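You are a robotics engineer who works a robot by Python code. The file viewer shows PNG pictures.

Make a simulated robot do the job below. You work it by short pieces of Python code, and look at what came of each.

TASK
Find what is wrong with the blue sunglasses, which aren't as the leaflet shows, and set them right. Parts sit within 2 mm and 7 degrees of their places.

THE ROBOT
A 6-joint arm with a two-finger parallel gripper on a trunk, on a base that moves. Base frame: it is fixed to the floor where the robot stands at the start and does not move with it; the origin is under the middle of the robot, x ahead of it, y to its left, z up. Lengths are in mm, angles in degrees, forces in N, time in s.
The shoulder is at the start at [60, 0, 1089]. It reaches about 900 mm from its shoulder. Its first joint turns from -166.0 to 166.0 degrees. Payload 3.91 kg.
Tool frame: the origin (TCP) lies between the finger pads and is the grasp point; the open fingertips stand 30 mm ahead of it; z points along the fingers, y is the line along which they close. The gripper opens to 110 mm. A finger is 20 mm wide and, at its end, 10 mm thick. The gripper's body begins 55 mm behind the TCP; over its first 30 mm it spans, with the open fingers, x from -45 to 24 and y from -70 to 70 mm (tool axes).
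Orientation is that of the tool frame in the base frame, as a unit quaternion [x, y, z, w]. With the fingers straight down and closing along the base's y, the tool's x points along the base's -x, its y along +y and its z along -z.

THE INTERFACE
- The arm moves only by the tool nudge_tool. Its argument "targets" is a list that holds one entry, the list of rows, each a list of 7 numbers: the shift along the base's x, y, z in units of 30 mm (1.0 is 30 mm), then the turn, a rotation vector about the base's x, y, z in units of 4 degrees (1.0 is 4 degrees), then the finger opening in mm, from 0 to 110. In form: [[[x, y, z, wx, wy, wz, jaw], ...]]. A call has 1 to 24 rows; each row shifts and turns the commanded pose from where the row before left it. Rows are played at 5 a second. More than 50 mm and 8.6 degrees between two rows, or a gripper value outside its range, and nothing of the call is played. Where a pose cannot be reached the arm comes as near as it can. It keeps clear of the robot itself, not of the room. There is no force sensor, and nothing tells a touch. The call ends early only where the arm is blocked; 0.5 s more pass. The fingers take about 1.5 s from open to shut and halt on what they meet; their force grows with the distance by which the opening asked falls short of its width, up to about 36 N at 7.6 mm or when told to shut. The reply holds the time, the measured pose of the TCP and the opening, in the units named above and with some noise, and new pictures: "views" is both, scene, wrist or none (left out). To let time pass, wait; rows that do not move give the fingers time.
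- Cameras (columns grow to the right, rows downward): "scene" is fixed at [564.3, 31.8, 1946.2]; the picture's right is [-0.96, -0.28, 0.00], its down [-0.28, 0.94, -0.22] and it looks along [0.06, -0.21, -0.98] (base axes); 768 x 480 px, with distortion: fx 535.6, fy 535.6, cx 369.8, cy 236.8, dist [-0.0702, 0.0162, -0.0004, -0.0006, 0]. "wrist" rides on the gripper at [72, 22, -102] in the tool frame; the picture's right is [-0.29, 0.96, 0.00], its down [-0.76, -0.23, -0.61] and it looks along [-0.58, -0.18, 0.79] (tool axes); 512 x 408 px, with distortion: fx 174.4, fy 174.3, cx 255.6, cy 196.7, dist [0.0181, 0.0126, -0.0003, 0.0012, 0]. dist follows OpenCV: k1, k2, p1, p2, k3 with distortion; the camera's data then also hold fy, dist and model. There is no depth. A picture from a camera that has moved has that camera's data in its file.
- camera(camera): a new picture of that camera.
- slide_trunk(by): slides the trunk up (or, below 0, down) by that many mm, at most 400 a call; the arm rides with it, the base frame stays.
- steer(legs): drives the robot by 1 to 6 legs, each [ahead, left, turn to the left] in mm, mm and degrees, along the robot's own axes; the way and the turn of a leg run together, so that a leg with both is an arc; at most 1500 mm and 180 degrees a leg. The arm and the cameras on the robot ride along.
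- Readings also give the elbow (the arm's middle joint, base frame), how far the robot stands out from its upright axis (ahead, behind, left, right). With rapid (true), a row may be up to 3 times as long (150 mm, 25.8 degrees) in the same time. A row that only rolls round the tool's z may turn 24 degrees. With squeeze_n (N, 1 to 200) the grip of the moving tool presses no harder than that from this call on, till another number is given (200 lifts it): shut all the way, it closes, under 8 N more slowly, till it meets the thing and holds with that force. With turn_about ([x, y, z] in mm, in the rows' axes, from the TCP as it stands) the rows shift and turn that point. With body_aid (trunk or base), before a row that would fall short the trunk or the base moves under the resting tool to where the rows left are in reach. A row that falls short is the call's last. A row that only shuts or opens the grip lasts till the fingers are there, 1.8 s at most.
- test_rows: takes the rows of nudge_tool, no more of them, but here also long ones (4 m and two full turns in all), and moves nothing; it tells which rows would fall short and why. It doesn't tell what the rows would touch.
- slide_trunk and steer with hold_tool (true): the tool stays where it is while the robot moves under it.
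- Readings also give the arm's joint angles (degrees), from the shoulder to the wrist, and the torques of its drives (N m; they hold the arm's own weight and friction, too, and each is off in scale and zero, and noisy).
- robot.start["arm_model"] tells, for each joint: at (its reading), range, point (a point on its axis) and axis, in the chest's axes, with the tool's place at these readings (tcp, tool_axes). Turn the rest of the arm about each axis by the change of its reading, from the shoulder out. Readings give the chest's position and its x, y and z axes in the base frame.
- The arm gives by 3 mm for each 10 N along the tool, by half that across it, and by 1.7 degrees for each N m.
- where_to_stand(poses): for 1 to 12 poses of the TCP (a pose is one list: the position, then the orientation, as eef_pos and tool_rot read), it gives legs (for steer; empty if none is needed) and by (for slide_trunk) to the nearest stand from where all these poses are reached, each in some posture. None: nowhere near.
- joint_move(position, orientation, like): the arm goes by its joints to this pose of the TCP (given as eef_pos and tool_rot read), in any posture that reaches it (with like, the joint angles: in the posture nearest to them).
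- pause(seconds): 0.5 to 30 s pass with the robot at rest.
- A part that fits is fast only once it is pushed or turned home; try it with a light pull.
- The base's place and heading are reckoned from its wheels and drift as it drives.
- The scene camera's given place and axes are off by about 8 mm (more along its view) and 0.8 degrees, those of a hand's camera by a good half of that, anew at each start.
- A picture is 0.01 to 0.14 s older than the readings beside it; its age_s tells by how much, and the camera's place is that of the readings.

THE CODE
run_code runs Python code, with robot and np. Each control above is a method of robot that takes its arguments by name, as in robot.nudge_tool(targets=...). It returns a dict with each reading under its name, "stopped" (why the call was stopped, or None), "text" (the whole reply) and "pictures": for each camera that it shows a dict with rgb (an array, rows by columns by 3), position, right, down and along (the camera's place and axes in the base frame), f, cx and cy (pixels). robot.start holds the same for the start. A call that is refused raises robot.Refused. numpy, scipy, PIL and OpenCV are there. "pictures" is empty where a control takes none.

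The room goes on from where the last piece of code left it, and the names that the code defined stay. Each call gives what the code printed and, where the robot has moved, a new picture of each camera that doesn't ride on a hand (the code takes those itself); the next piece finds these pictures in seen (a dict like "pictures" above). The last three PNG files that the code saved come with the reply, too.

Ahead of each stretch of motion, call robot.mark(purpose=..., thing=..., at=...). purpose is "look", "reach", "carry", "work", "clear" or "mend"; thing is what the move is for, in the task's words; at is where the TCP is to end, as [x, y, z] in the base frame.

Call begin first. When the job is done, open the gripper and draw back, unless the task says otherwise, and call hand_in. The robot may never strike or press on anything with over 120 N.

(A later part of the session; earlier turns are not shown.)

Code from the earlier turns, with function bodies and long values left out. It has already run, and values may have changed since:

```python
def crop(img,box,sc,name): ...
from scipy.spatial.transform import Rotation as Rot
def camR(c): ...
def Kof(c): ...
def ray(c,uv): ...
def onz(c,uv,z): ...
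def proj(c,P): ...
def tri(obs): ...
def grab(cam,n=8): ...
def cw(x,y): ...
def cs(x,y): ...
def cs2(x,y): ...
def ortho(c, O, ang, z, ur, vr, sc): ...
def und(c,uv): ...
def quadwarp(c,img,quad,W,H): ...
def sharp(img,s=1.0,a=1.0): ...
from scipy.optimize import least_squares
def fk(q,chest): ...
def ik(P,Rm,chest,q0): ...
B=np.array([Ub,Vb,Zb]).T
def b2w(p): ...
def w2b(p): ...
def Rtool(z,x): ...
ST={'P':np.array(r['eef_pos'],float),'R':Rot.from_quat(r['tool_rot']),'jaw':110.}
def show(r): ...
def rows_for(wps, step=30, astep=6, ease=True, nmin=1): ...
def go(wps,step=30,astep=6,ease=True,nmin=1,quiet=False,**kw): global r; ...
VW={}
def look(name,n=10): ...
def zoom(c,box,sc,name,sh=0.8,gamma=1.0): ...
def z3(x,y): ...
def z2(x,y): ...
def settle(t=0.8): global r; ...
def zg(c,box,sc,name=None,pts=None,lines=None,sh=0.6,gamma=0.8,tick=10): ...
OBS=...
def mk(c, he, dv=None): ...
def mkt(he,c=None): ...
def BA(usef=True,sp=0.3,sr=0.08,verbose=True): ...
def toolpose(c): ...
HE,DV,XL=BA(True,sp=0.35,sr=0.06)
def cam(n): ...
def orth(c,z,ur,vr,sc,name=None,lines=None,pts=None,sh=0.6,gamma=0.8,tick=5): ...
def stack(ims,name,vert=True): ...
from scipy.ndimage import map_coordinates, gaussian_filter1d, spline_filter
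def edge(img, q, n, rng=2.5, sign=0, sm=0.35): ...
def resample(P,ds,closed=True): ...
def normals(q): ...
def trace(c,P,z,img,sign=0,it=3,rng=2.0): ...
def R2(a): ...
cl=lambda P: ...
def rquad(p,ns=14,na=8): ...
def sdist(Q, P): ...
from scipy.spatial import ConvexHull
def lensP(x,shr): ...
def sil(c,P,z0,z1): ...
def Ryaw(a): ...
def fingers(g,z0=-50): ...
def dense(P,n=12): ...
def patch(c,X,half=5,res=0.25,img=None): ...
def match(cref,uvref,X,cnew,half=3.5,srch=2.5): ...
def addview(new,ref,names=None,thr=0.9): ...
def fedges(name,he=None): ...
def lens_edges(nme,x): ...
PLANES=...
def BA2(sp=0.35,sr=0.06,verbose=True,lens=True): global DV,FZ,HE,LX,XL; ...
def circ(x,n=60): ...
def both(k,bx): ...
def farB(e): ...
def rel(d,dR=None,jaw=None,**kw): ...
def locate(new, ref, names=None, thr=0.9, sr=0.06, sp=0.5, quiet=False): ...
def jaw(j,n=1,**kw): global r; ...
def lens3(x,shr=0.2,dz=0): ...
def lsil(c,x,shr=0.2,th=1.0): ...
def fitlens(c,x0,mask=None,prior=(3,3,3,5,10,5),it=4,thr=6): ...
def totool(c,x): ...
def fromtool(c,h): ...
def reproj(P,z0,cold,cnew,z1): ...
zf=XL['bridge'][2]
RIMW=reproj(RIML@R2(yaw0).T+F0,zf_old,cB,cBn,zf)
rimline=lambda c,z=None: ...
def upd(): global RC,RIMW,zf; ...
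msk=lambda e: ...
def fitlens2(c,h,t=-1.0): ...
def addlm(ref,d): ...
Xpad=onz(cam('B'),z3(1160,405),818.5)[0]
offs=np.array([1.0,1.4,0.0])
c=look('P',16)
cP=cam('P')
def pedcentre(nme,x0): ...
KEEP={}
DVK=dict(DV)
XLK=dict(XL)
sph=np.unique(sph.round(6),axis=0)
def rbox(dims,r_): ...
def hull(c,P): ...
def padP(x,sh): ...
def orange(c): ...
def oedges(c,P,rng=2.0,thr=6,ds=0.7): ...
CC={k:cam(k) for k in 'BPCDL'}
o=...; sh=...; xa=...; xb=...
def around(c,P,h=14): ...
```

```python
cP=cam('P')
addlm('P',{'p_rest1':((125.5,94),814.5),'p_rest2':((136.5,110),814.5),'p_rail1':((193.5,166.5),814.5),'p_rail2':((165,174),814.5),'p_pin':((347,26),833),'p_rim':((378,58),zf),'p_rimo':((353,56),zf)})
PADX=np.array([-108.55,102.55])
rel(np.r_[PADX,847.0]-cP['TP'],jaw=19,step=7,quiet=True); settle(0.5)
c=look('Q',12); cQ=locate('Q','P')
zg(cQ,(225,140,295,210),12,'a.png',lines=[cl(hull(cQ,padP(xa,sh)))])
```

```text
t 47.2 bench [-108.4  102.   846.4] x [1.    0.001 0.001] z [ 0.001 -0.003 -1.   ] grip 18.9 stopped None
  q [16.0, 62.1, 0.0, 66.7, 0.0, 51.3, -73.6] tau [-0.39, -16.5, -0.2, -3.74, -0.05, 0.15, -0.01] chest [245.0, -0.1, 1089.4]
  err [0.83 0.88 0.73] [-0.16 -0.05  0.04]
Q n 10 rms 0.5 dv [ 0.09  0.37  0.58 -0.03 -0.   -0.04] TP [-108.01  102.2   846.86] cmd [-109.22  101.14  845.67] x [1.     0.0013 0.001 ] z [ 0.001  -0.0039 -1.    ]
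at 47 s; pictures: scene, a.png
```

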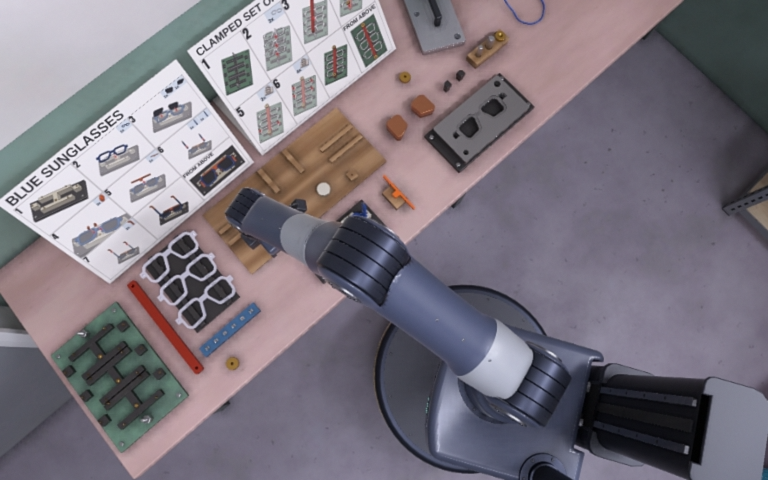

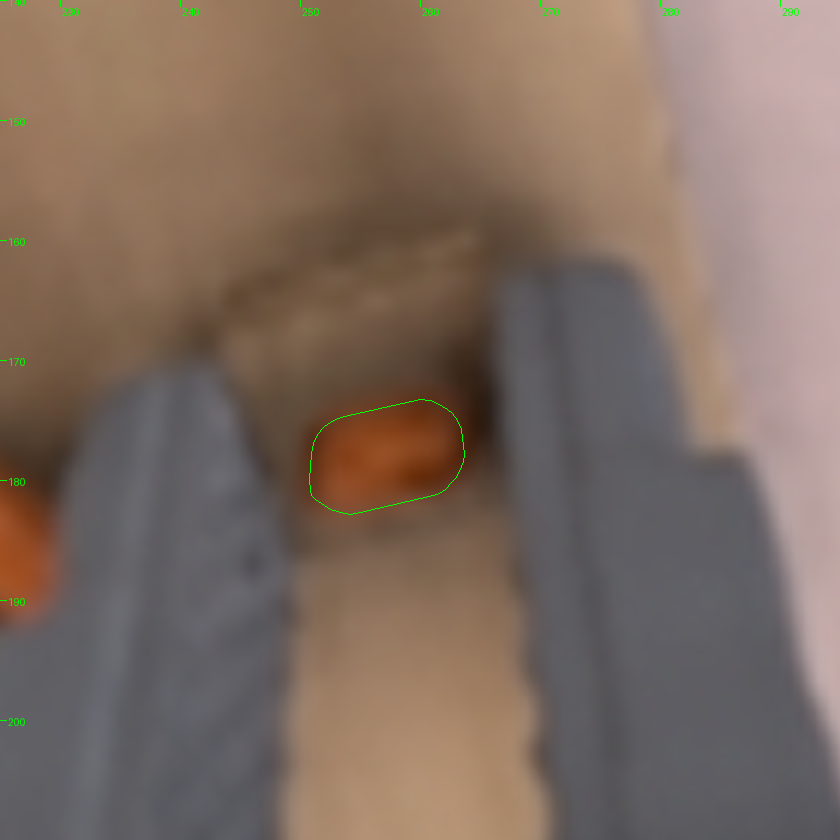

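```python
jaw(0,2,squeeze_n=20)
c=look('R',12); cR=locate('R','Q')
robot.mark(purpose='carry',thing='the loose nose pad',at=b2w((-2.7,-3.1,868.5)).tolist())
rel((0,0,16),step=4,quiet=True); settle(0.5)
c=look('S',16); cS=locate('S','P')
stack([zg(k,(235,150,280,200),12,gamma=0.6) for k in (cQ,cR,cS)],'a.png',False)
```

```text
t 48.2 bench [-108.6  101.9  846.1] x [ 1.     0.001 -0.003] z [-0.003 -0.001 -1.   ] grip 10.7 stopped None
  q [16.1, 62.1, 0.0, 66.8, 0.3, 51.1, -73.8] tau [-0.02, -16.5, -0.21, -3.46, -0.04, -0.25, 0.0] chest [244.8, -0.1, 1089.4]
R n 10 rms 0.12 dv [-0.38  0.4   0.77  0.   -0.01 -0.  ] TP [-108.32  102.08  846.59] cmd [-109.22  101.14  845.67] x [ 1.      0.0013 -0.0029] z [-0.0029 -0.0023 -1.    ]
t 50.0 bench [-109.8  102.8  861.7] x [ 1.     0.001 -0.003] z [-0.003 -0.001 -1.   ] grip 10.5 stopped None
  q [16.0, 60.3, 0.0, 67.0, 0.3, 52.6, -73.7] tau [-0.41, -16.2, -0.31, -3.89, -0.07, 0.13, 0.02] chest [245.0, -0.1, 1089.4]
  err [-0.59  1.63  0.03] [-0.05  0.16  0.04]
S n 12 rms 0.21 dv [ 0.02  0.52  0.82 -0.01  0.01 -0.  ] TP [-109.1   102.6   862.58] cmd [-109.22  101.14  861.67] x [ 1.      0.0011 -0.0033] z [-0.0033 -0.0015 -1.    ]
at 50 s; pictures: scene, a.png
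```

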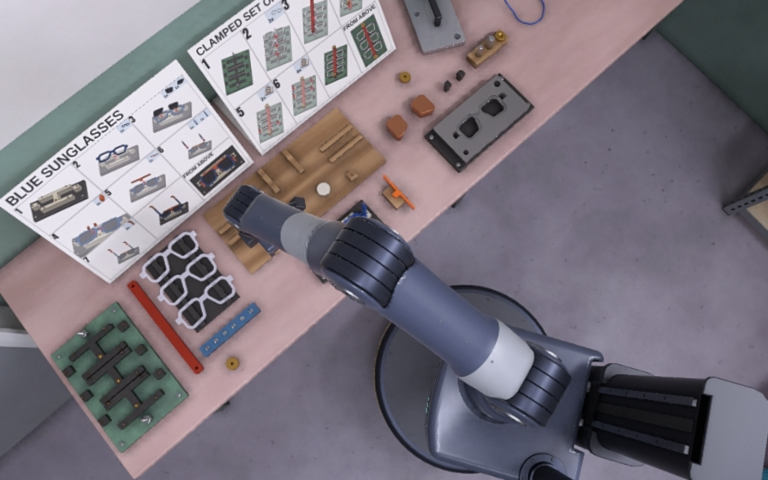

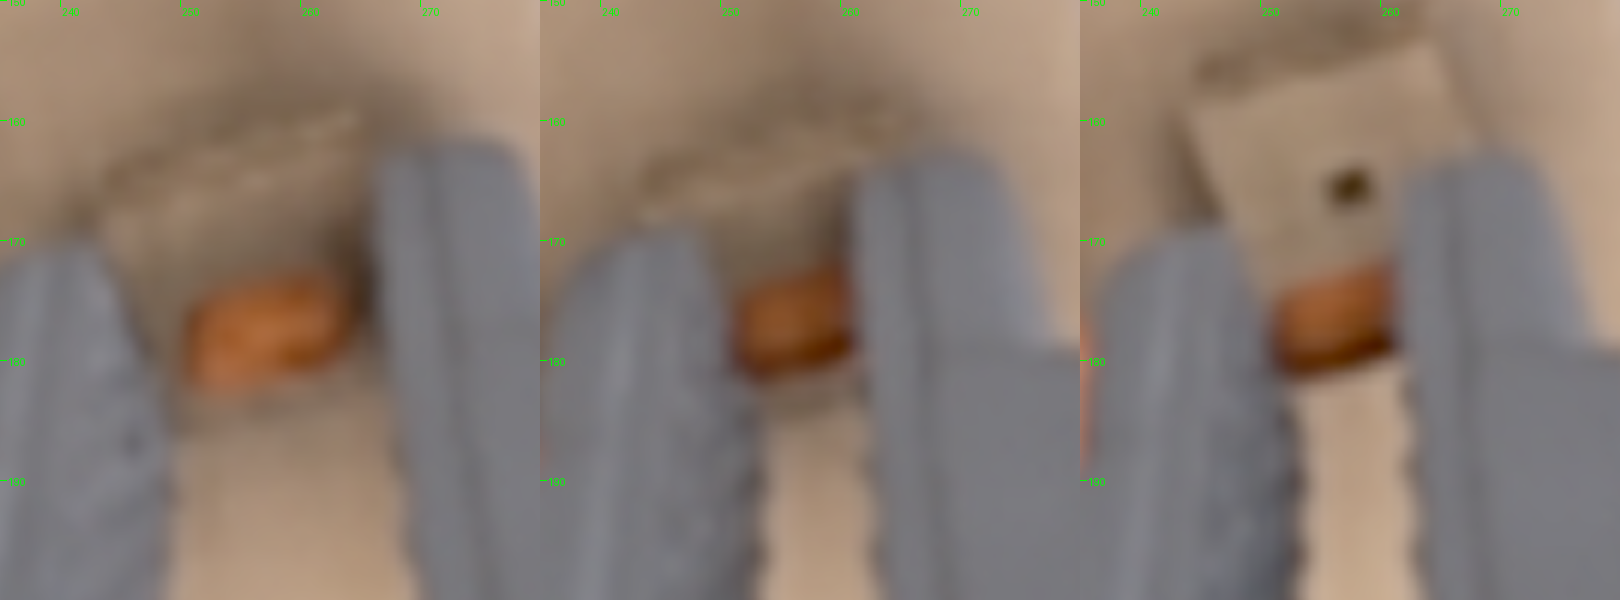

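```python
def blob(c,uv,rad=3.5,ch=None):
    f_=c['rgb'].astype(float); f_=f_.mean(2) if ch is None else f_[...,ch]
    uv=np.array(uv,float)
    for k in range(5):
        t=np.arange(-rad,rad+.01,0.2); xx,yy=np.meshgrid(t,t); rr=np.hypot(xx,yy)
        v=map_coordinates(f_,[yy+uv[1],xx+uv[0]],order=3); ring=(rr>rad-0.6)&(rr<=rad)
        A_=np.c_[np.ones(ring.sum()),xx[ring],yy[ring]]; co=np.linalg.lstsq(A_,v[ring],rcond=None)[0]
        d=(co[0]+co[1]*xx+co[2]*yy-v)*(rr<=rad); w_=np.clip(d-0.3*d.max(),0,None)
        uv=uv+[(w_*xx).sum()/w_.sum(),(w_*yy).sum()/w_.sum()]
    return uv
uv=blob(cS,(257.3,165.5)); HOLE2=onz(cS,uv,814.3)[0]; print(uv,HOLE2)
# R relative to S, so that both share one reference
OBS['S']={n:v for n,v in OBS['S'].items() if n not in('h2F','h2B')}
cR=locate('R','S')
PEG=cR['TR'].T@(HOLE2-cR['TP']); print('pad foot in tool',PEG)
Rp=Ryaw(1.0); Rpb=B.T@Rp
offs=cS['TP']-w2b(ST['P']); offs=np.array([0.7,1.2,0.3])
Pt=XL['padhole']+[0,0,12]-Rpb@PEG; print(Pt)
go([(np.array([-70,103,888])-offs,Rp,None),(np.array([-15,98,897])-offs,Rp,None),(np.array([Pt[0],75,897])-offs,Rp,None),(np.array([Pt[0],15,893])-offs,Rp,None),(np.array([Pt[0],Pt[1],886])-offs,Rp,None),(Pt-offs,Rp,None)],step=18,quiet=True); settle(0.6)
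c=look('T',16); cT=cam('T'); print(cT['TP'])
zoom(c,(0,0,512,300),3,'c.png')
zg(cT,(215,130,305,215),12,'a.png',pts=proj(cT,[XL['padhole'],XL['bridge'],XL['lcorner']]),lines=[rimline(cT)])
```

```text
[257.49323429 165.62946222] [-108.25261727  102.19887152  814.3       ]
R n 10 rms 0.19 dv [-0.38  0.44  0.89 -0.03 -0.   -0.01] TP [-108.31  102.12  846.72] cmd [-109.22  101.14  845.67] x [ 1.      0.0012 -0.003 ] z [-0.003  -0.0029 -1.    ]
pad foot in tool [ 0.15655618 -0.16979137 32.41483243]
[ -2.8149718   -3.26050266 880.3449506 ]
t 54.1 bench [ -3.4  -2.5 880.1] x [1.    0.02  0.004] z [ 0.004 -0.005 -1.   ] grip 10.5 stopped None
  q [25.6, 45.5, 0.0, 95.5, -0.2, 39.3, -84.0] tau [-0.26, -12.77, -0.2, -2.75, -0.07, 0.15, 0.02] chest [244.6, -0.2, 1089.4]
  err [0.15 1.92 0.06] [-0.26 -0.25  0.12]
[ -2.14540473  -2.76593827 880.42144303]
at 54 s; pictures: scene, c.png, a.png
```

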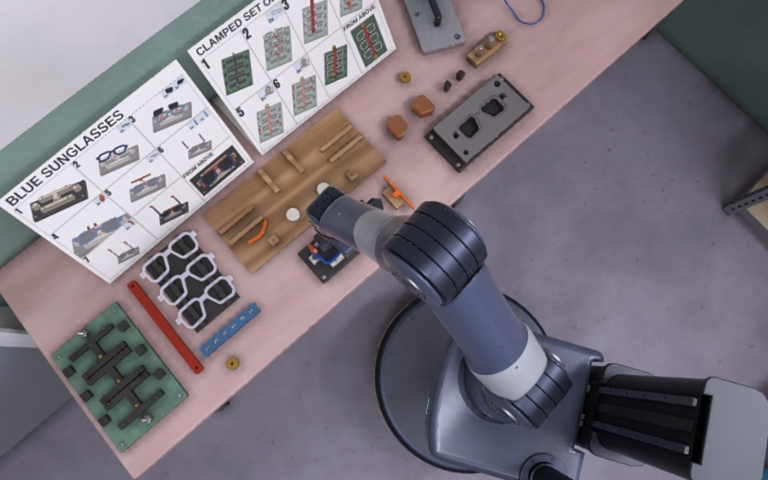

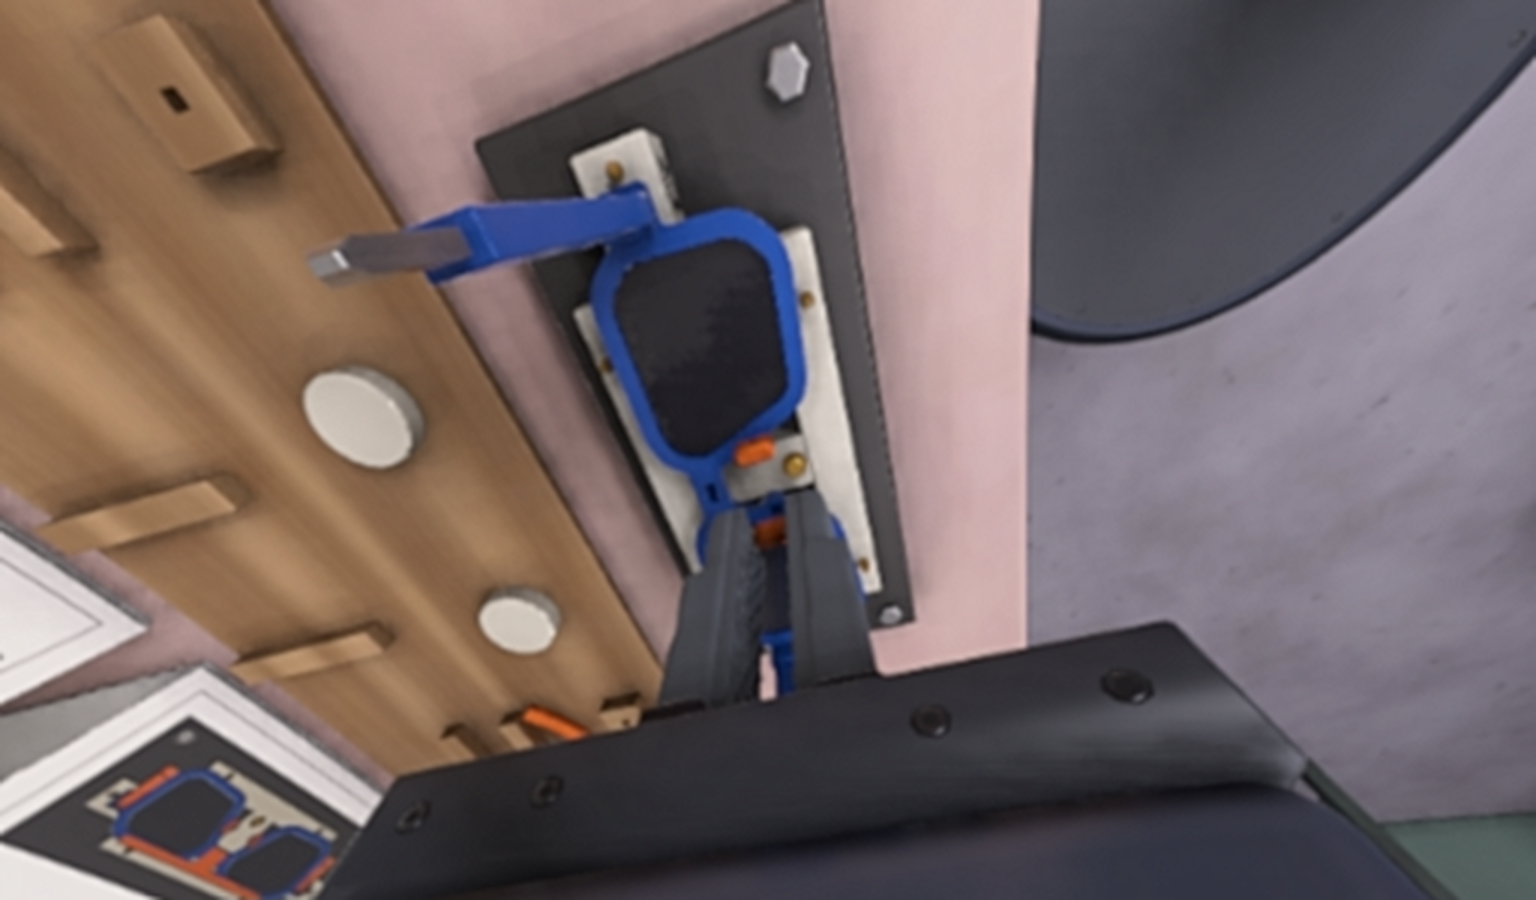

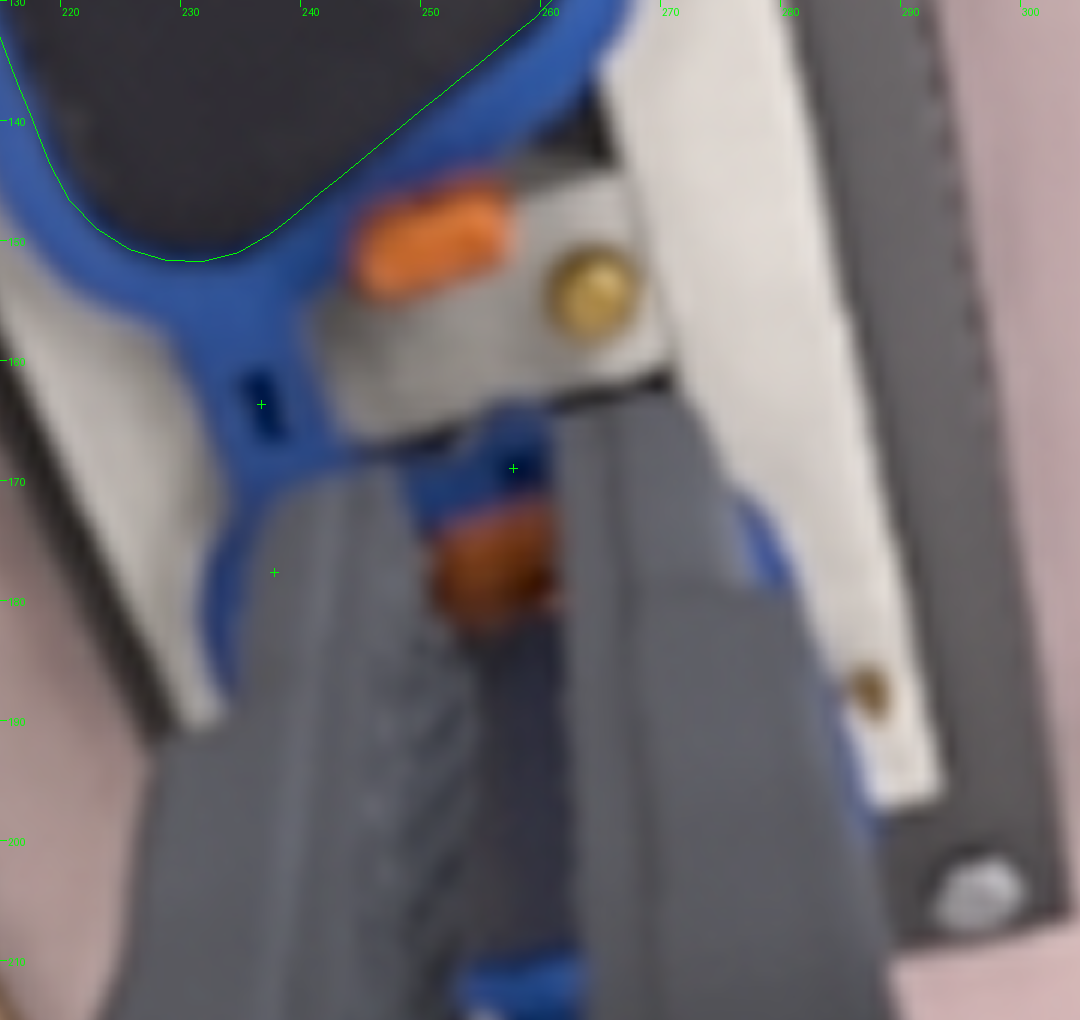

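```python
OBS['T']={'bridge':tuple(blob(cT,(236.8,163.8),4.2,2)),'hhole':tuple(blob(cT,(58,32.5),7)),'ped':pedcentre('T',[-38.1,119.9,814.1,15.19])}
for n,ref,half in [('screwR','I',5),('plBR','I',3),('brass','B',3)]:
    uv,sc=match(cam(ref),OBS[ref][n],XL[n],cT,half=half); print(n,sc)
    if sc>0.9: OBS['T'][n]=tuple(uv)
# lens corners as planar landmarks
for n,P in {'rcornerA':(24,19,zf),'rcornerB':(32,-14,zf),'rcornerC':(65,-15,zf)}.items():
    pass
print({n:(np.array(v)-proj(cT,XL[n])[0]).round(2) for n,v in OBS['T'].items()})
def rim_edges(c,P=None,rng=1.5):
    q=proj(c,np.c_[RIMW,np.full(len(RIMW),zf)]); n=normals(q); n*=np.sign(((q-q.mean(0))*n).sum(1).mean())
    off,st=edge(c['rgb'][...,2].astype(float),q,n,rng,1); return (q+off[:,None]*n)[st>15]
def locate_fixed(new,rim=True,sp=0.4,sr=0.06):
    e=rim_edges(cam(new)) if rim else None; ns=list(OBS[new])
    def f(x):
        c=mk(VW[new],HE,x[:6]); res=[np.ravel(proj(c,[XL[n] for n in ns])-[OBS[new][n] for n in ns])/0.2,x[:6]/np.array([sp]*3+[sr]*3),[x[6]/0.3]]
        if rim: res.append((sdist(e,proj(c,np.c_[RIMW,np.full(len(RIMW),zf)]))-x[6])/0.6)
        return np.concatenate(res)
    o=least_squares(f,np.zeros(7),loss='soft_l1'); DV[new]=o.x[:6]; c=cam(new)
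    print(new,'dv',o.x.round(2),'TP',c['TP'].round(2),{n:(np.array(v)-proj(c,XL[n])[0]).round(2).tolist() for n,v in OBS[new].items()}); return c
cT=locate_fixed('T')
uv=blob(cT,(258,169),2.8,2); print('hole px',uv,proj(cT,XL['padhole']),onz(cT,uv,zf),XL['padhole'])
print('foot now',cT['TP']+cT['TR']@PEG)
stack([zg(k,(243,160,270,190),20,gamma=0.5) for k in (cS,cT)],'a.png',False)
```

```text
screwR 0.9769542
plBR 0.989149
brass 0.773306
{'bridge': array([ 0.06, -0.25]), 'hhole': array([-0.91, -0.19]), 'ped': array([-0.17,  0.2 ]), 'screwR': array([-0.13, -0.13]), 'plBR': array([-0.07,  0.62])}
T dv [ 0.27  0.25 -0.68 -0.03  0.08  0.03  0.12] TP [ -1.88  -2.52 879.74] {'bridge': [-0.17, -0.71], 'hhole': [-0.17, -0.07], 'ped': [-0.15, -0.2], 'screwR': [-0.59, -0.16], 'plBR': [0.02, 0.57]}
hole px [258.27409431 169.20579477] [[258.05131356 169.53234465]] [[ -2.38121676  -3.38258864 835.93840519]] [ -2.66140273  -3.08800488 835.93011818]
foot now [ -1.65971273  -2.5284456  847.32542425]
at 54 s; pictures: a.png
```

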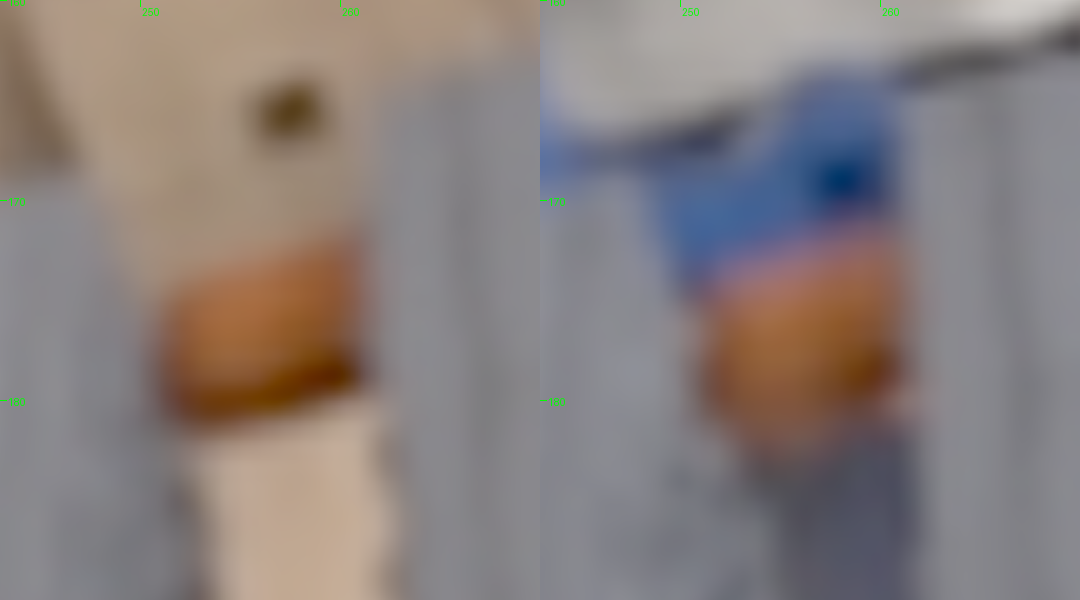

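```python
OBS['T']={}
addlm('T',{'t_bridge':((236.8,163.6),zf),'t_rimA':((229,153),zf),'t_rimB':((262,130),zf),'t_rimC':((249,78),zf),'t_rimD':((206,93),zf),'t_brass':((264.3,154.5),833),'t_screw':((262,23.5),814.2),'t_hhole':((58,32.5),814.3),'t_screwL':((296.5,204.5),814),'t_rail':((293,196),831),'t_railR':((268,77),831),'t_blk':((191,53),831),'t_ped':((162,213),814.1),'t_plBR':((159,48),810.5),'t_rest':((74,168),814.5)})
HOLE=np.array([-2.3,-3.3,zf])
def footerr(c): e=c['TP']+c['TR']@PEG-HOLE; print('  foot-hole',e.round(2)); return e
e=footerr(cT)
rel((-e[0],-e[1],5.6-e[2]),step=2,quiet=True); settle(0.5)
look('U1',10); cU=locate('U1','T'); e=footerr(cU)
```

```text
foot-hole [ 0.64  0.77 11.39]
t 55.6 bench [ -3.8  -4.8 875.1] x [1.    0.02  0.002] z [ 0.002 -0.005 -1.   ] grip 10.5 stopped None
  q [25.5, 46.1, 0.0, 95.8, -0.2, 38.4, -83.9] tau [-0.2, -12.91, -0.05, -2.7, -0.07, 0.13, 0.02] chest [244.6, -0.2, 1089.4]
  err [0.35 0.4  0.84] [-0.31 -0.09  0.12]
U1 n 14 rms 0.38 dv [ 0.59  0.72 -0.8  -0.06  0.02  0.03] TP [ -2.48  -4.25 874.3 ] cmd [ -4.16  -5.23 874.26] x [0.9998 0.0201 0.0017] z [ 0.0018 -0.0065 -1.    ]
  foot-hole [ 0.03 -0.99  5.95]
at 56 s; pictures: scene
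```

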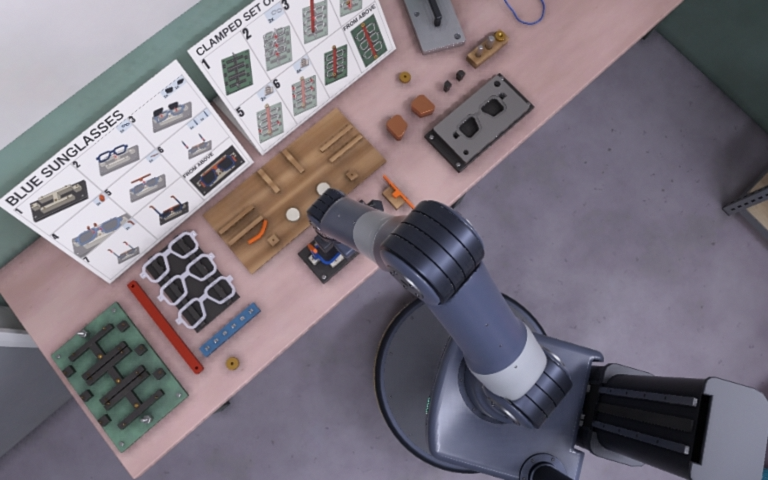

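```python
rel((0,0.8,-1.0),quiet=True); settle(0.5)
look('U2',10); cU=locate('U2','T'); e=footerr(cU)
```

```text
t 56.7 bench [ -3.6  -3.4 874.2] x [1.    0.02  0.002] z [ 0.002 -0.005 -1.   ] grip 10.5 stopped None
  q [25.5, 46.3, 0.0, 95.6, -0.2, 38.4, -83.9] tau [-0.19, -12.91, -0.16, -2.63, -0.07, 0.12, 0.0] chest [244.6, -0.2, 1089.4]
  err [0.52 1.01 0.94] [-0.31 -0.09  0.12]
U2 n 15 rms 0.17 dv [ 0.06  0.54 -0.21 -0.02  0.01  0.05] TP [ -2.93  -3.39 873.49] cmd [ -4.16  -4.43 873.26] x [0.9998 0.0204 0.0023] z [ 0.0024 -0.0063 -1.    ]
  foot-hole [-0.4  -0.12  5.13]
at 57 s; pictures: scene
```

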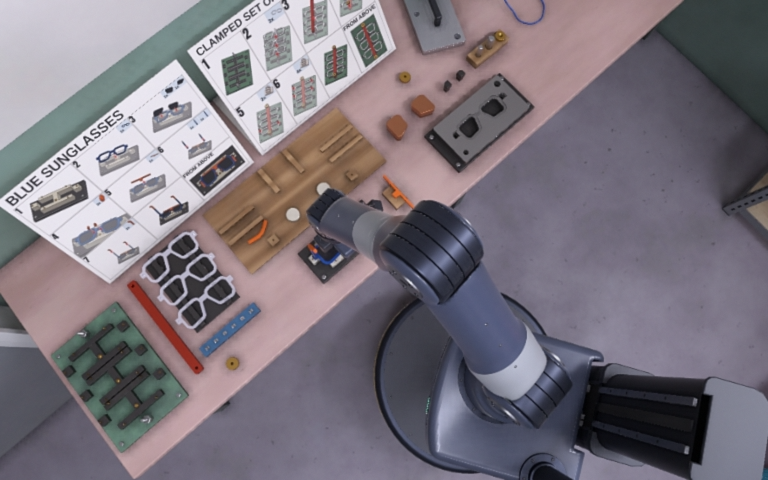

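```python
rel((0.3,0.1,-3.2),step=0.8,quiet=True); settle(0.5)
look('U3',10); cU=locate('U3','T'); e=footerr(cU)
stack([zg(cam(k),(243,160,270,190),20,gamma=0.5) for k in ('T','U2','U3')],'a.png',False)
```

```text
t 58.6 bench [ -4.7  -3.5 869.5] x [1.    0.02  0.002] z [ 0.002 -0.005 -1.   ] grip 10.5 stopped None
  q [25.6, 46.9, 0.0, 95.5, -0.2, 38.0, -84.0] tau [-0.35, -12.83, -0.15, -2.53, -0.09, 0.17, -0.01] chest [244.6, -0.2, 1089.4]
  err [-0.89  0.8  -0.56] [-0.31 -0.09  0.12]
U3 n 13 rms 0.15 dv [ 0.79  0.84 -0.28 -0.01  0.01  0.02] TP [ -2.38  -2.81 869.63] cmd [ -3.86  -4.33 870.06] x [0.9998 0.0197 0.0018] z [ 0.0019 -0.0061 -1.    ]
  foot-hole [0.13 0.47 1.28]
at 59 s; pictures: scene, a.png
```

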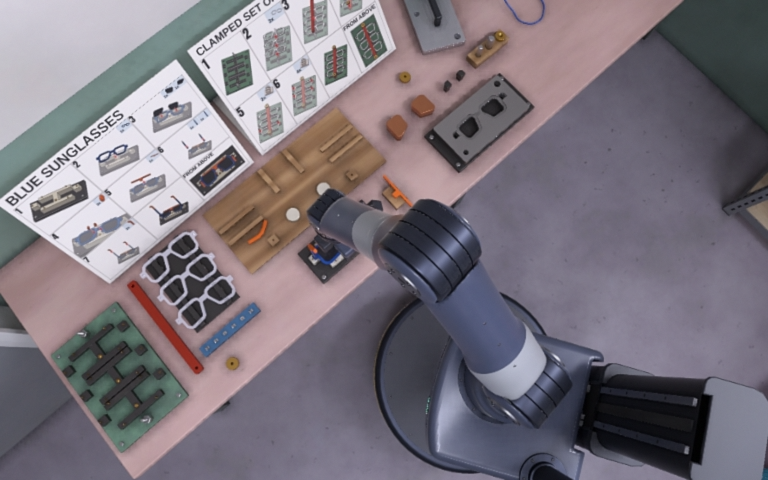

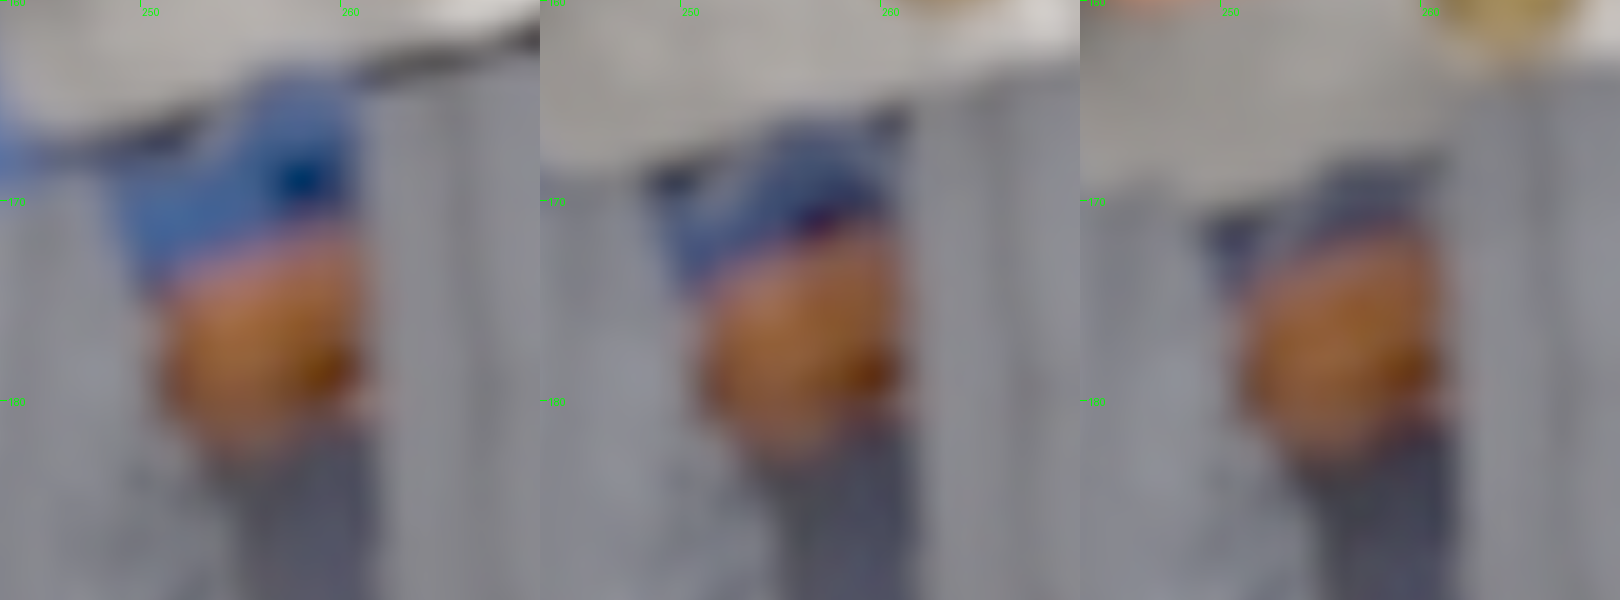

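```python
robot.mark(purpose='work',thing='the nose pad on the blue sunglasses',at=b2w((-2.5,-3.2,868.3)).tolist())
rel((0,-0.3,-4.5),step=1.0,quiet=True,squeeze_n=32); settle(0.5)
look('U4',10); cU=locate('U4','T'); e=footerr(cU)
stack([zg(cam(k),(243,160,270,190),20,gamma=0.5) for k in ('U3','U4')],'a.png',False)
```

```text
t 60.5 bench [ -3.3  -3.3 867.3] x [ 1.     0.02  -0.003] z [-0.003 -0.001 -1.   ] grip 10.7 stopped None
  q [25.8, 47.2, 0.0, 95.8, 0.5, 37.0, -84.7] tau [0.46, -11.67, -0.04, -1.78, -0.28, 0.14, 0.02] chest [244.5, -0.0, 1089.4]
  err [0.53 1.29 1.74] [-0.05  0.16  0.12]
U4 n 13 rms 0.52 dv [ 0.21  0.83 -0.45 -0.02 -0.02  0.03] TP [ -2.54  -3.16 866.79] cmd [ -3.86  -4.63 865.56] x [ 0.9998  0.02   -0.0036] z [-0.0035 -0.0012 -1.    ]
  foot-hole [-0.2   0.27 -1.56]
at 61 s; pictures: scene, a.png
```

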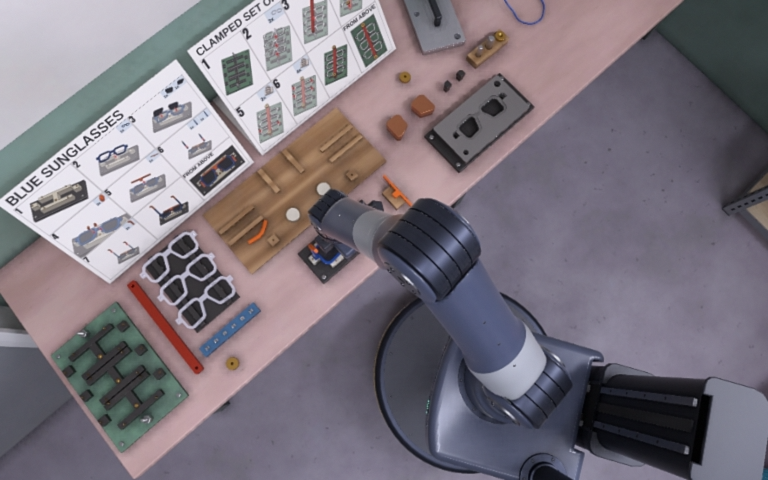

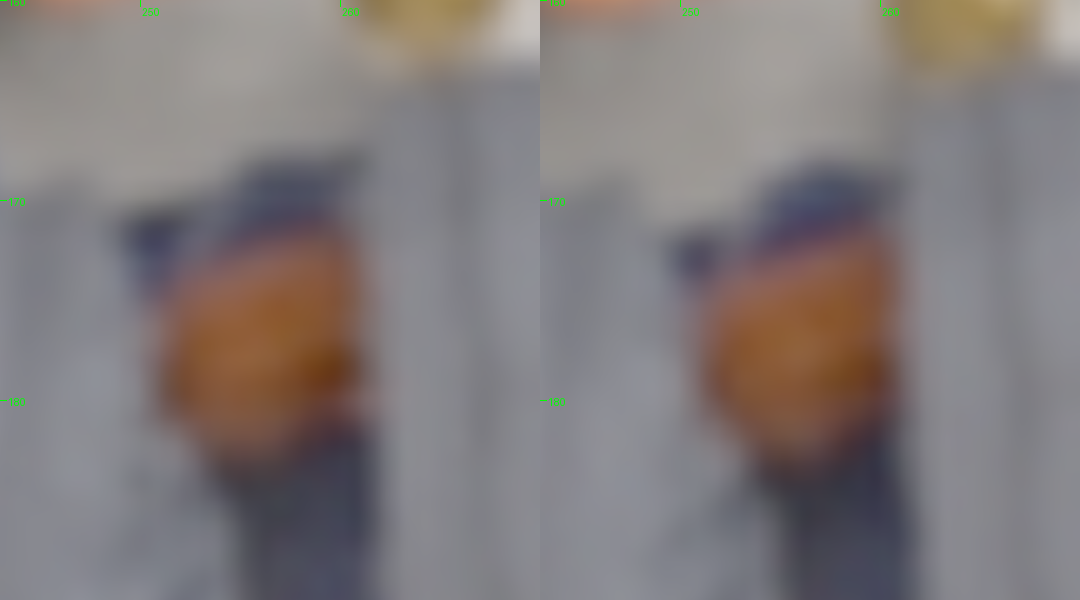

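```python
def resid(n,ref): 
    c=cam(n); print({k:(np.array(v)-proj(c,XL[k])[0]).round(1).tolist() for k,v in OBS[n].items()})
resid('U3','T'); resid('U4','T')
rel((0,0,-4.0),step=1.3,quiet=True); settle(0.5)
look('U5',10); cU=locate('U5','T'); e=footerr(cU); resid('U5','T')
stack([zg(cam(k),(225,140,285,200),10,gamma=0.5) for k in ('U3','U4','U5')],'a.png',False)
```

```text
{'t_rimA': [0.1, -0.1], 't_rimB': [0.3, -0.3], 't_rimC': [-0.0, -0.0], 't_rimD': [-0.4, 0.1], 't_screw': [0.1, 0.1], 't_hhole': [-0.1, -0.1], 't_screwL': [-0.2, 0.3], 't_rail': [0.0, -0.1], 't_railR': [0.1, -0.1], 't_blk': [0.0, 0.1], 't_ped': [-0.1, -0.0], 't_plBR': [-0.1, 0.0], 't_rest': [0.2, 0.1]}
{'t_rimA': [0.1, -0.7], 't_rimB': [-0.1, -1.4], 't_rimC': [-0.4, -1.4], 't_rimD': [-0.9, -1.2], 't_screw': [0.4, 0.2], 't_hhole': [-0.2, -0.0], 't_screwL': [-0.1, 0.2], 't_rail': [-0.0, 0.2], 't_railR': [0.2, 0.1], 't_blk': [0.3, 0.3], 't_ped': [0.3, 0.1], 't_plBR': [0.1, 0.1], 't_rest': [0.0, 0.0]}
t 61.9 bench [ -3.4  -3.4 867.3] x [ 1.     0.02  -0.004] z [-0.004  0.005 -1.   ] grip 10.7 stopped None
  q [25.7, 47.2, 0.0, 95.8, 0.3, 36.8, -84.4] tau [-0.65, -9.08, -0.11, -0.54, 0.02, 0.34, 0.04] chest [244.1, -0.1, 1089.4]
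  err [0.44 1.23 5.74] [0.26 0.25 0.12]
U5 n 13 rms 0.57 dv [-0.1   0.72 -0.3  -0.02 -0.05  0.04] TP [ -2.58  -3.29 866.65] cmd [ -3.86  -4.63 861.56] x [ 0.9998  0.0191 -0.0029] z [-0.003   0.0033 -1.    ]
  foot-hole [-0.23  0.29 -1.7 ]
{'t_rimA': [-0.2, -0.8], 't_rimB': [-0.1, -1.5], 't_rimC': [-0.8, -1.6], 't_rimD': [-0.8, -1.2], 't_screw': [0.3, 0.2], 't_hhole': [-0.2, -0.2], 't_screwL': [-0.1, 0.3], 't_rail': [0.1, 0.1], 't_railR': [0.2, 0.2], 't_blk': [0.4, 0.3], 't_ped': [0.3, 0.3], 't_plBR': [0.2, 0.1], 't_rest': [0.1, 0.2]}
at 62 s; pictures: scene, a.png
```

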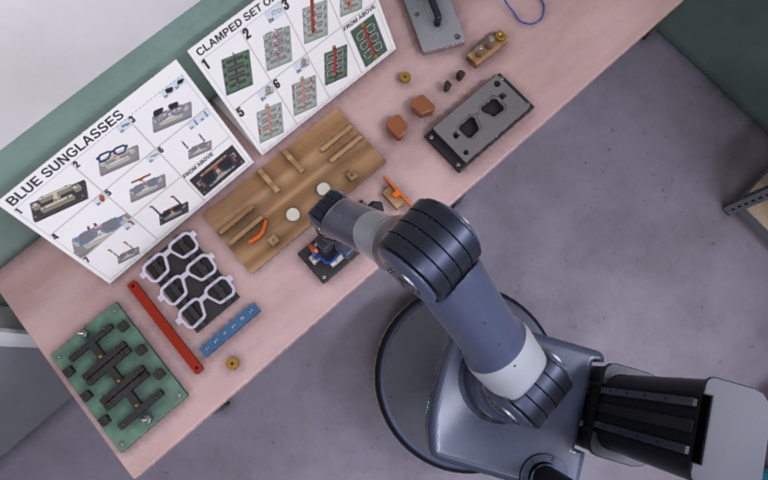

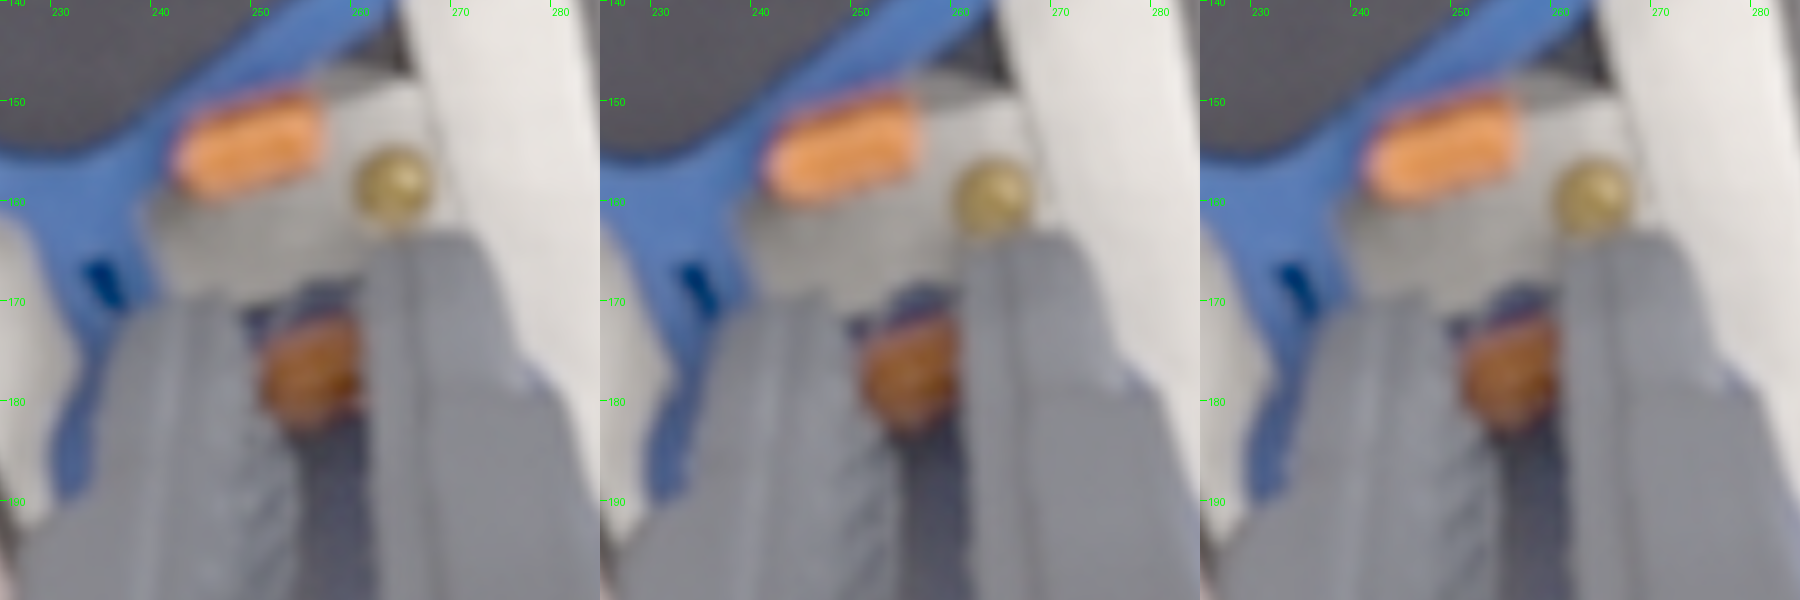

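```python
P0=w2b(ST['P'])
rel((0,0,4.5),step=2.5,quiet=True)
jaw(17,1)
rel((0,0,14),step=5,jaw=17,quiet=True); settle(0.5)
look('V',16); cV=locate('V','T',names=['t_brass','t_screw','t_hhole','t_screwL','t_rail','t_railR','t_blk','t_ped','t_plBR','t_rest'])
xn=np.array([-2.0,-3.2,xb[2],1.]); xt=xb.copy()
for it in range(3):
    e1=oedges(cV,padP(xn,sh)); e2=oedges(cV,padP(xt,sh))
    xn[:2]=least_squares(lambda y:sdist(e1,hull(cV,padP(np.r_[y,xn[2:]],sh))),xn[:2],loss='soft_l1',f_scale=0.2).x
    xt[:2]=least_squares(lambda y:sdist(e2,hull(cV,padP(np.r_[y,xt[2:]],sh))),xt[:2],loss='soft_l1',f_scale=0.2).x
print('new',xn.round(2),'twin',xt.round(2),'bridge',onz(cV,blob(cV,proj(cV,XL['bridge']+[1,0,0])[0],4.2,2),zf).round(2))
stack([zg(cV,(225,135,285,195),13,gamma=0.6,lines=[cl(hull(cV,padP(xn,sh))),cl(hull(cV,padP(xt,sh)))]),zg(cV,(225,135,285,195),13,gamma=0.6)],'a.png',False)
```

```text
t 63.1 bench [ -3.2  -4.  867. ] x [ 1.     0.02  -0.004] z [-0.004 -0.003 -1.   ] grip 17.2 stopped None
  q [25.8, 47.2, 0.0, 95.8, 0.5, 37.0, -84.7] tau [-0.2, -12.68, -0.09, -2.92, -0.15, 0.14, 0.04] chest [244.6, -0.2, 1089.3]
t 64.8 bench [ -2.9  -2.3 880. ] x [ 1.     0.02  -0.003] z [-0.003 -0.001 -1.   ] grip 17.2 stopped None
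  q [25.8, 45.4, 0.0, 95.8, 0.4, 38.8, -84.6] tau [-0.21, -12.68, -0.08, -2.83, -0.06, 0.13, -0.01] chest [244.6, -0.2, 1089.4]
  err [ 0.91  2.36 -0.06] [-0.05  0.16  0.12]
V n 9 rms 0.19 dv [-0.04 -0.05 -0.39 -0.01  0.02  0.06] TP [ -2.12  -2.66 879.64] cmd [ -3.86  -4.63 880.06] x [ 0.9998  0.02   -0.0049] z [-0.0049 -0.0013 -1.    ]
new [ -1.5   -2.71 835.41   1.  ] twin [ 20.07  -2.52 835.41  -0.39] bridge [[  9.23  14.25 835.94]]
at 65 s; pictures: scene, a.png
```

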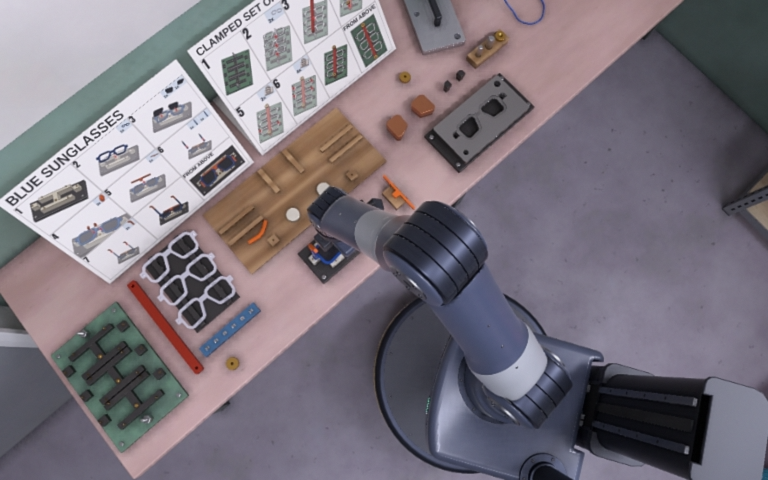

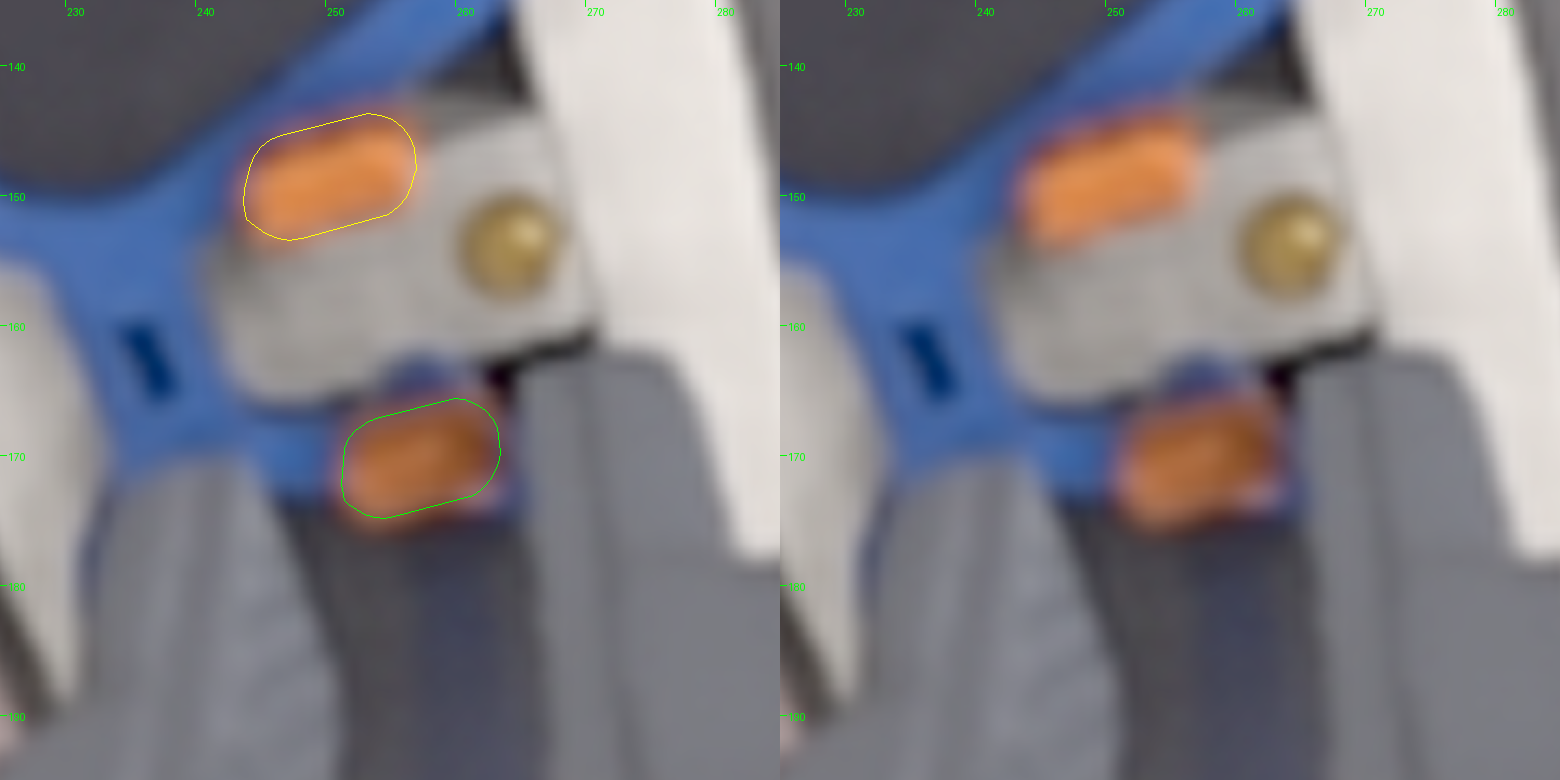

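```python
JN=['t_brass','t_screw','t_hhole','t_screwL','t_rail','t_railR','t_blk','t_ped','t_plBR','t_rest']
jaw(0,1,squeeze_n=30)
rel((0.5,0,-7.5),step=2,quiet=True); settle(0.5)
look('W2',8); locate('W2','T',names=JN)
rel((0,0,-5.5),step=2,quiet=True); settle(0.5)
look('W3',8); locate('W3','T',names=JN)
```

```text
t 65.6 bench [ -2.8  -2.7 880.4] x [ 1.     0.02  -0.004] z [-0.004 -0.003 -1.   ] grip 0.3 stopped None
  q [25.8, 45.3, 0.0, 95.8, 0.4, 39.0, -84.6] tau [0.02, -12.82, -0.13, -2.64, -0.07, 0.14, -0.05] chest [244.6, -0.2, 1089.4]
t 67.2 bench [ -3.9  -3.4 875.2] x [ 1.     0.02  -0.002] z [-0.002 -0.004 -1.   ] grip 0.3 stopped None
  q [25.8, 46.2, 0.0, 95.7, 0.4, 38.3, -84.6] tau [-0.14, -11.86, 0.07, -2.48, -0.07, -0.18, 0.0] chest [244.4, -0.1, 1089.4]
  err [-0.5   1.19  2.64] [-0.2   0.11  0.12]
W2 n 10 rms 0.13 dv [ 0.31  0.44 -0.77 -0.02  0.02  0.05] TP [ -2.08  -3.36 874.39] cmd [ -3.36  -4.63 872.56] x [ 0.9998  0.0199 -0.0037] z [-0.0036 -0.0043 -1.    ]
t 68.6 bench [ -3.8  -3.5 875. ] x [ 1.     0.02  -0.005] z [-0.005 -0.002 -1.   ] grip 0.3 stopped None
  q [25.8, 46.2, 0.0, 95.7, 0.5, 38.0, -84.7] tau [0.29, -7.79, -0.19, -0.83, -0.21, -0.44, 0.0] chest [244.6, 0.7, 1088.5]
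  err [-0.45  1.1   7.94] [-0.09  0.31  0.12]
W3 n 10 rms 0.18 dv [ 0.51 -0.02 -0.05 -0.04  0.    0.06] TP [ -2.01  -3.45 874.06] cmd [ -3.36  -4.63 867.06] x [ 0.9998  0.0197 -0.0049] z [-0.0049 -0.0003 -1.    ]
at 69 s; pictures: scene
```

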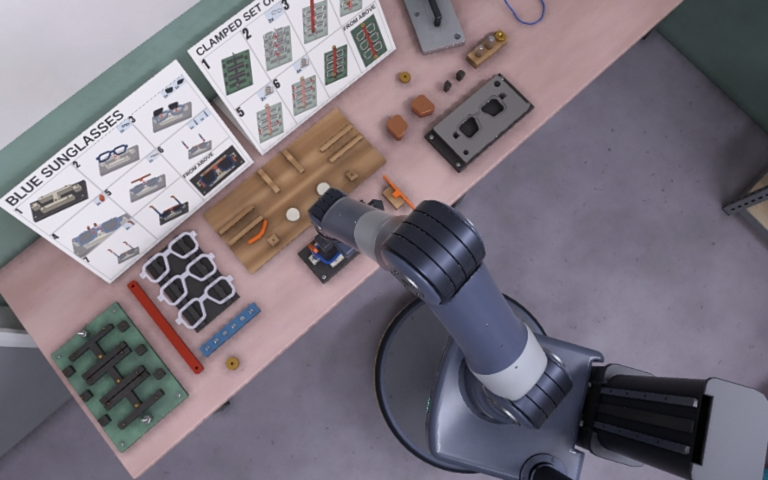

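```python
rel((0,0,9),step=4,quiet=True)
stack([zg(cam('B'),(20,40,155,175),6),zg(cam('A'),(160,115,215,182),12)],'a.png',False)
zg(cam('I'),(100,0,260,65),9,'b.png')
```

```text
at 70 s; pictures: scene, a.png, b.png
```

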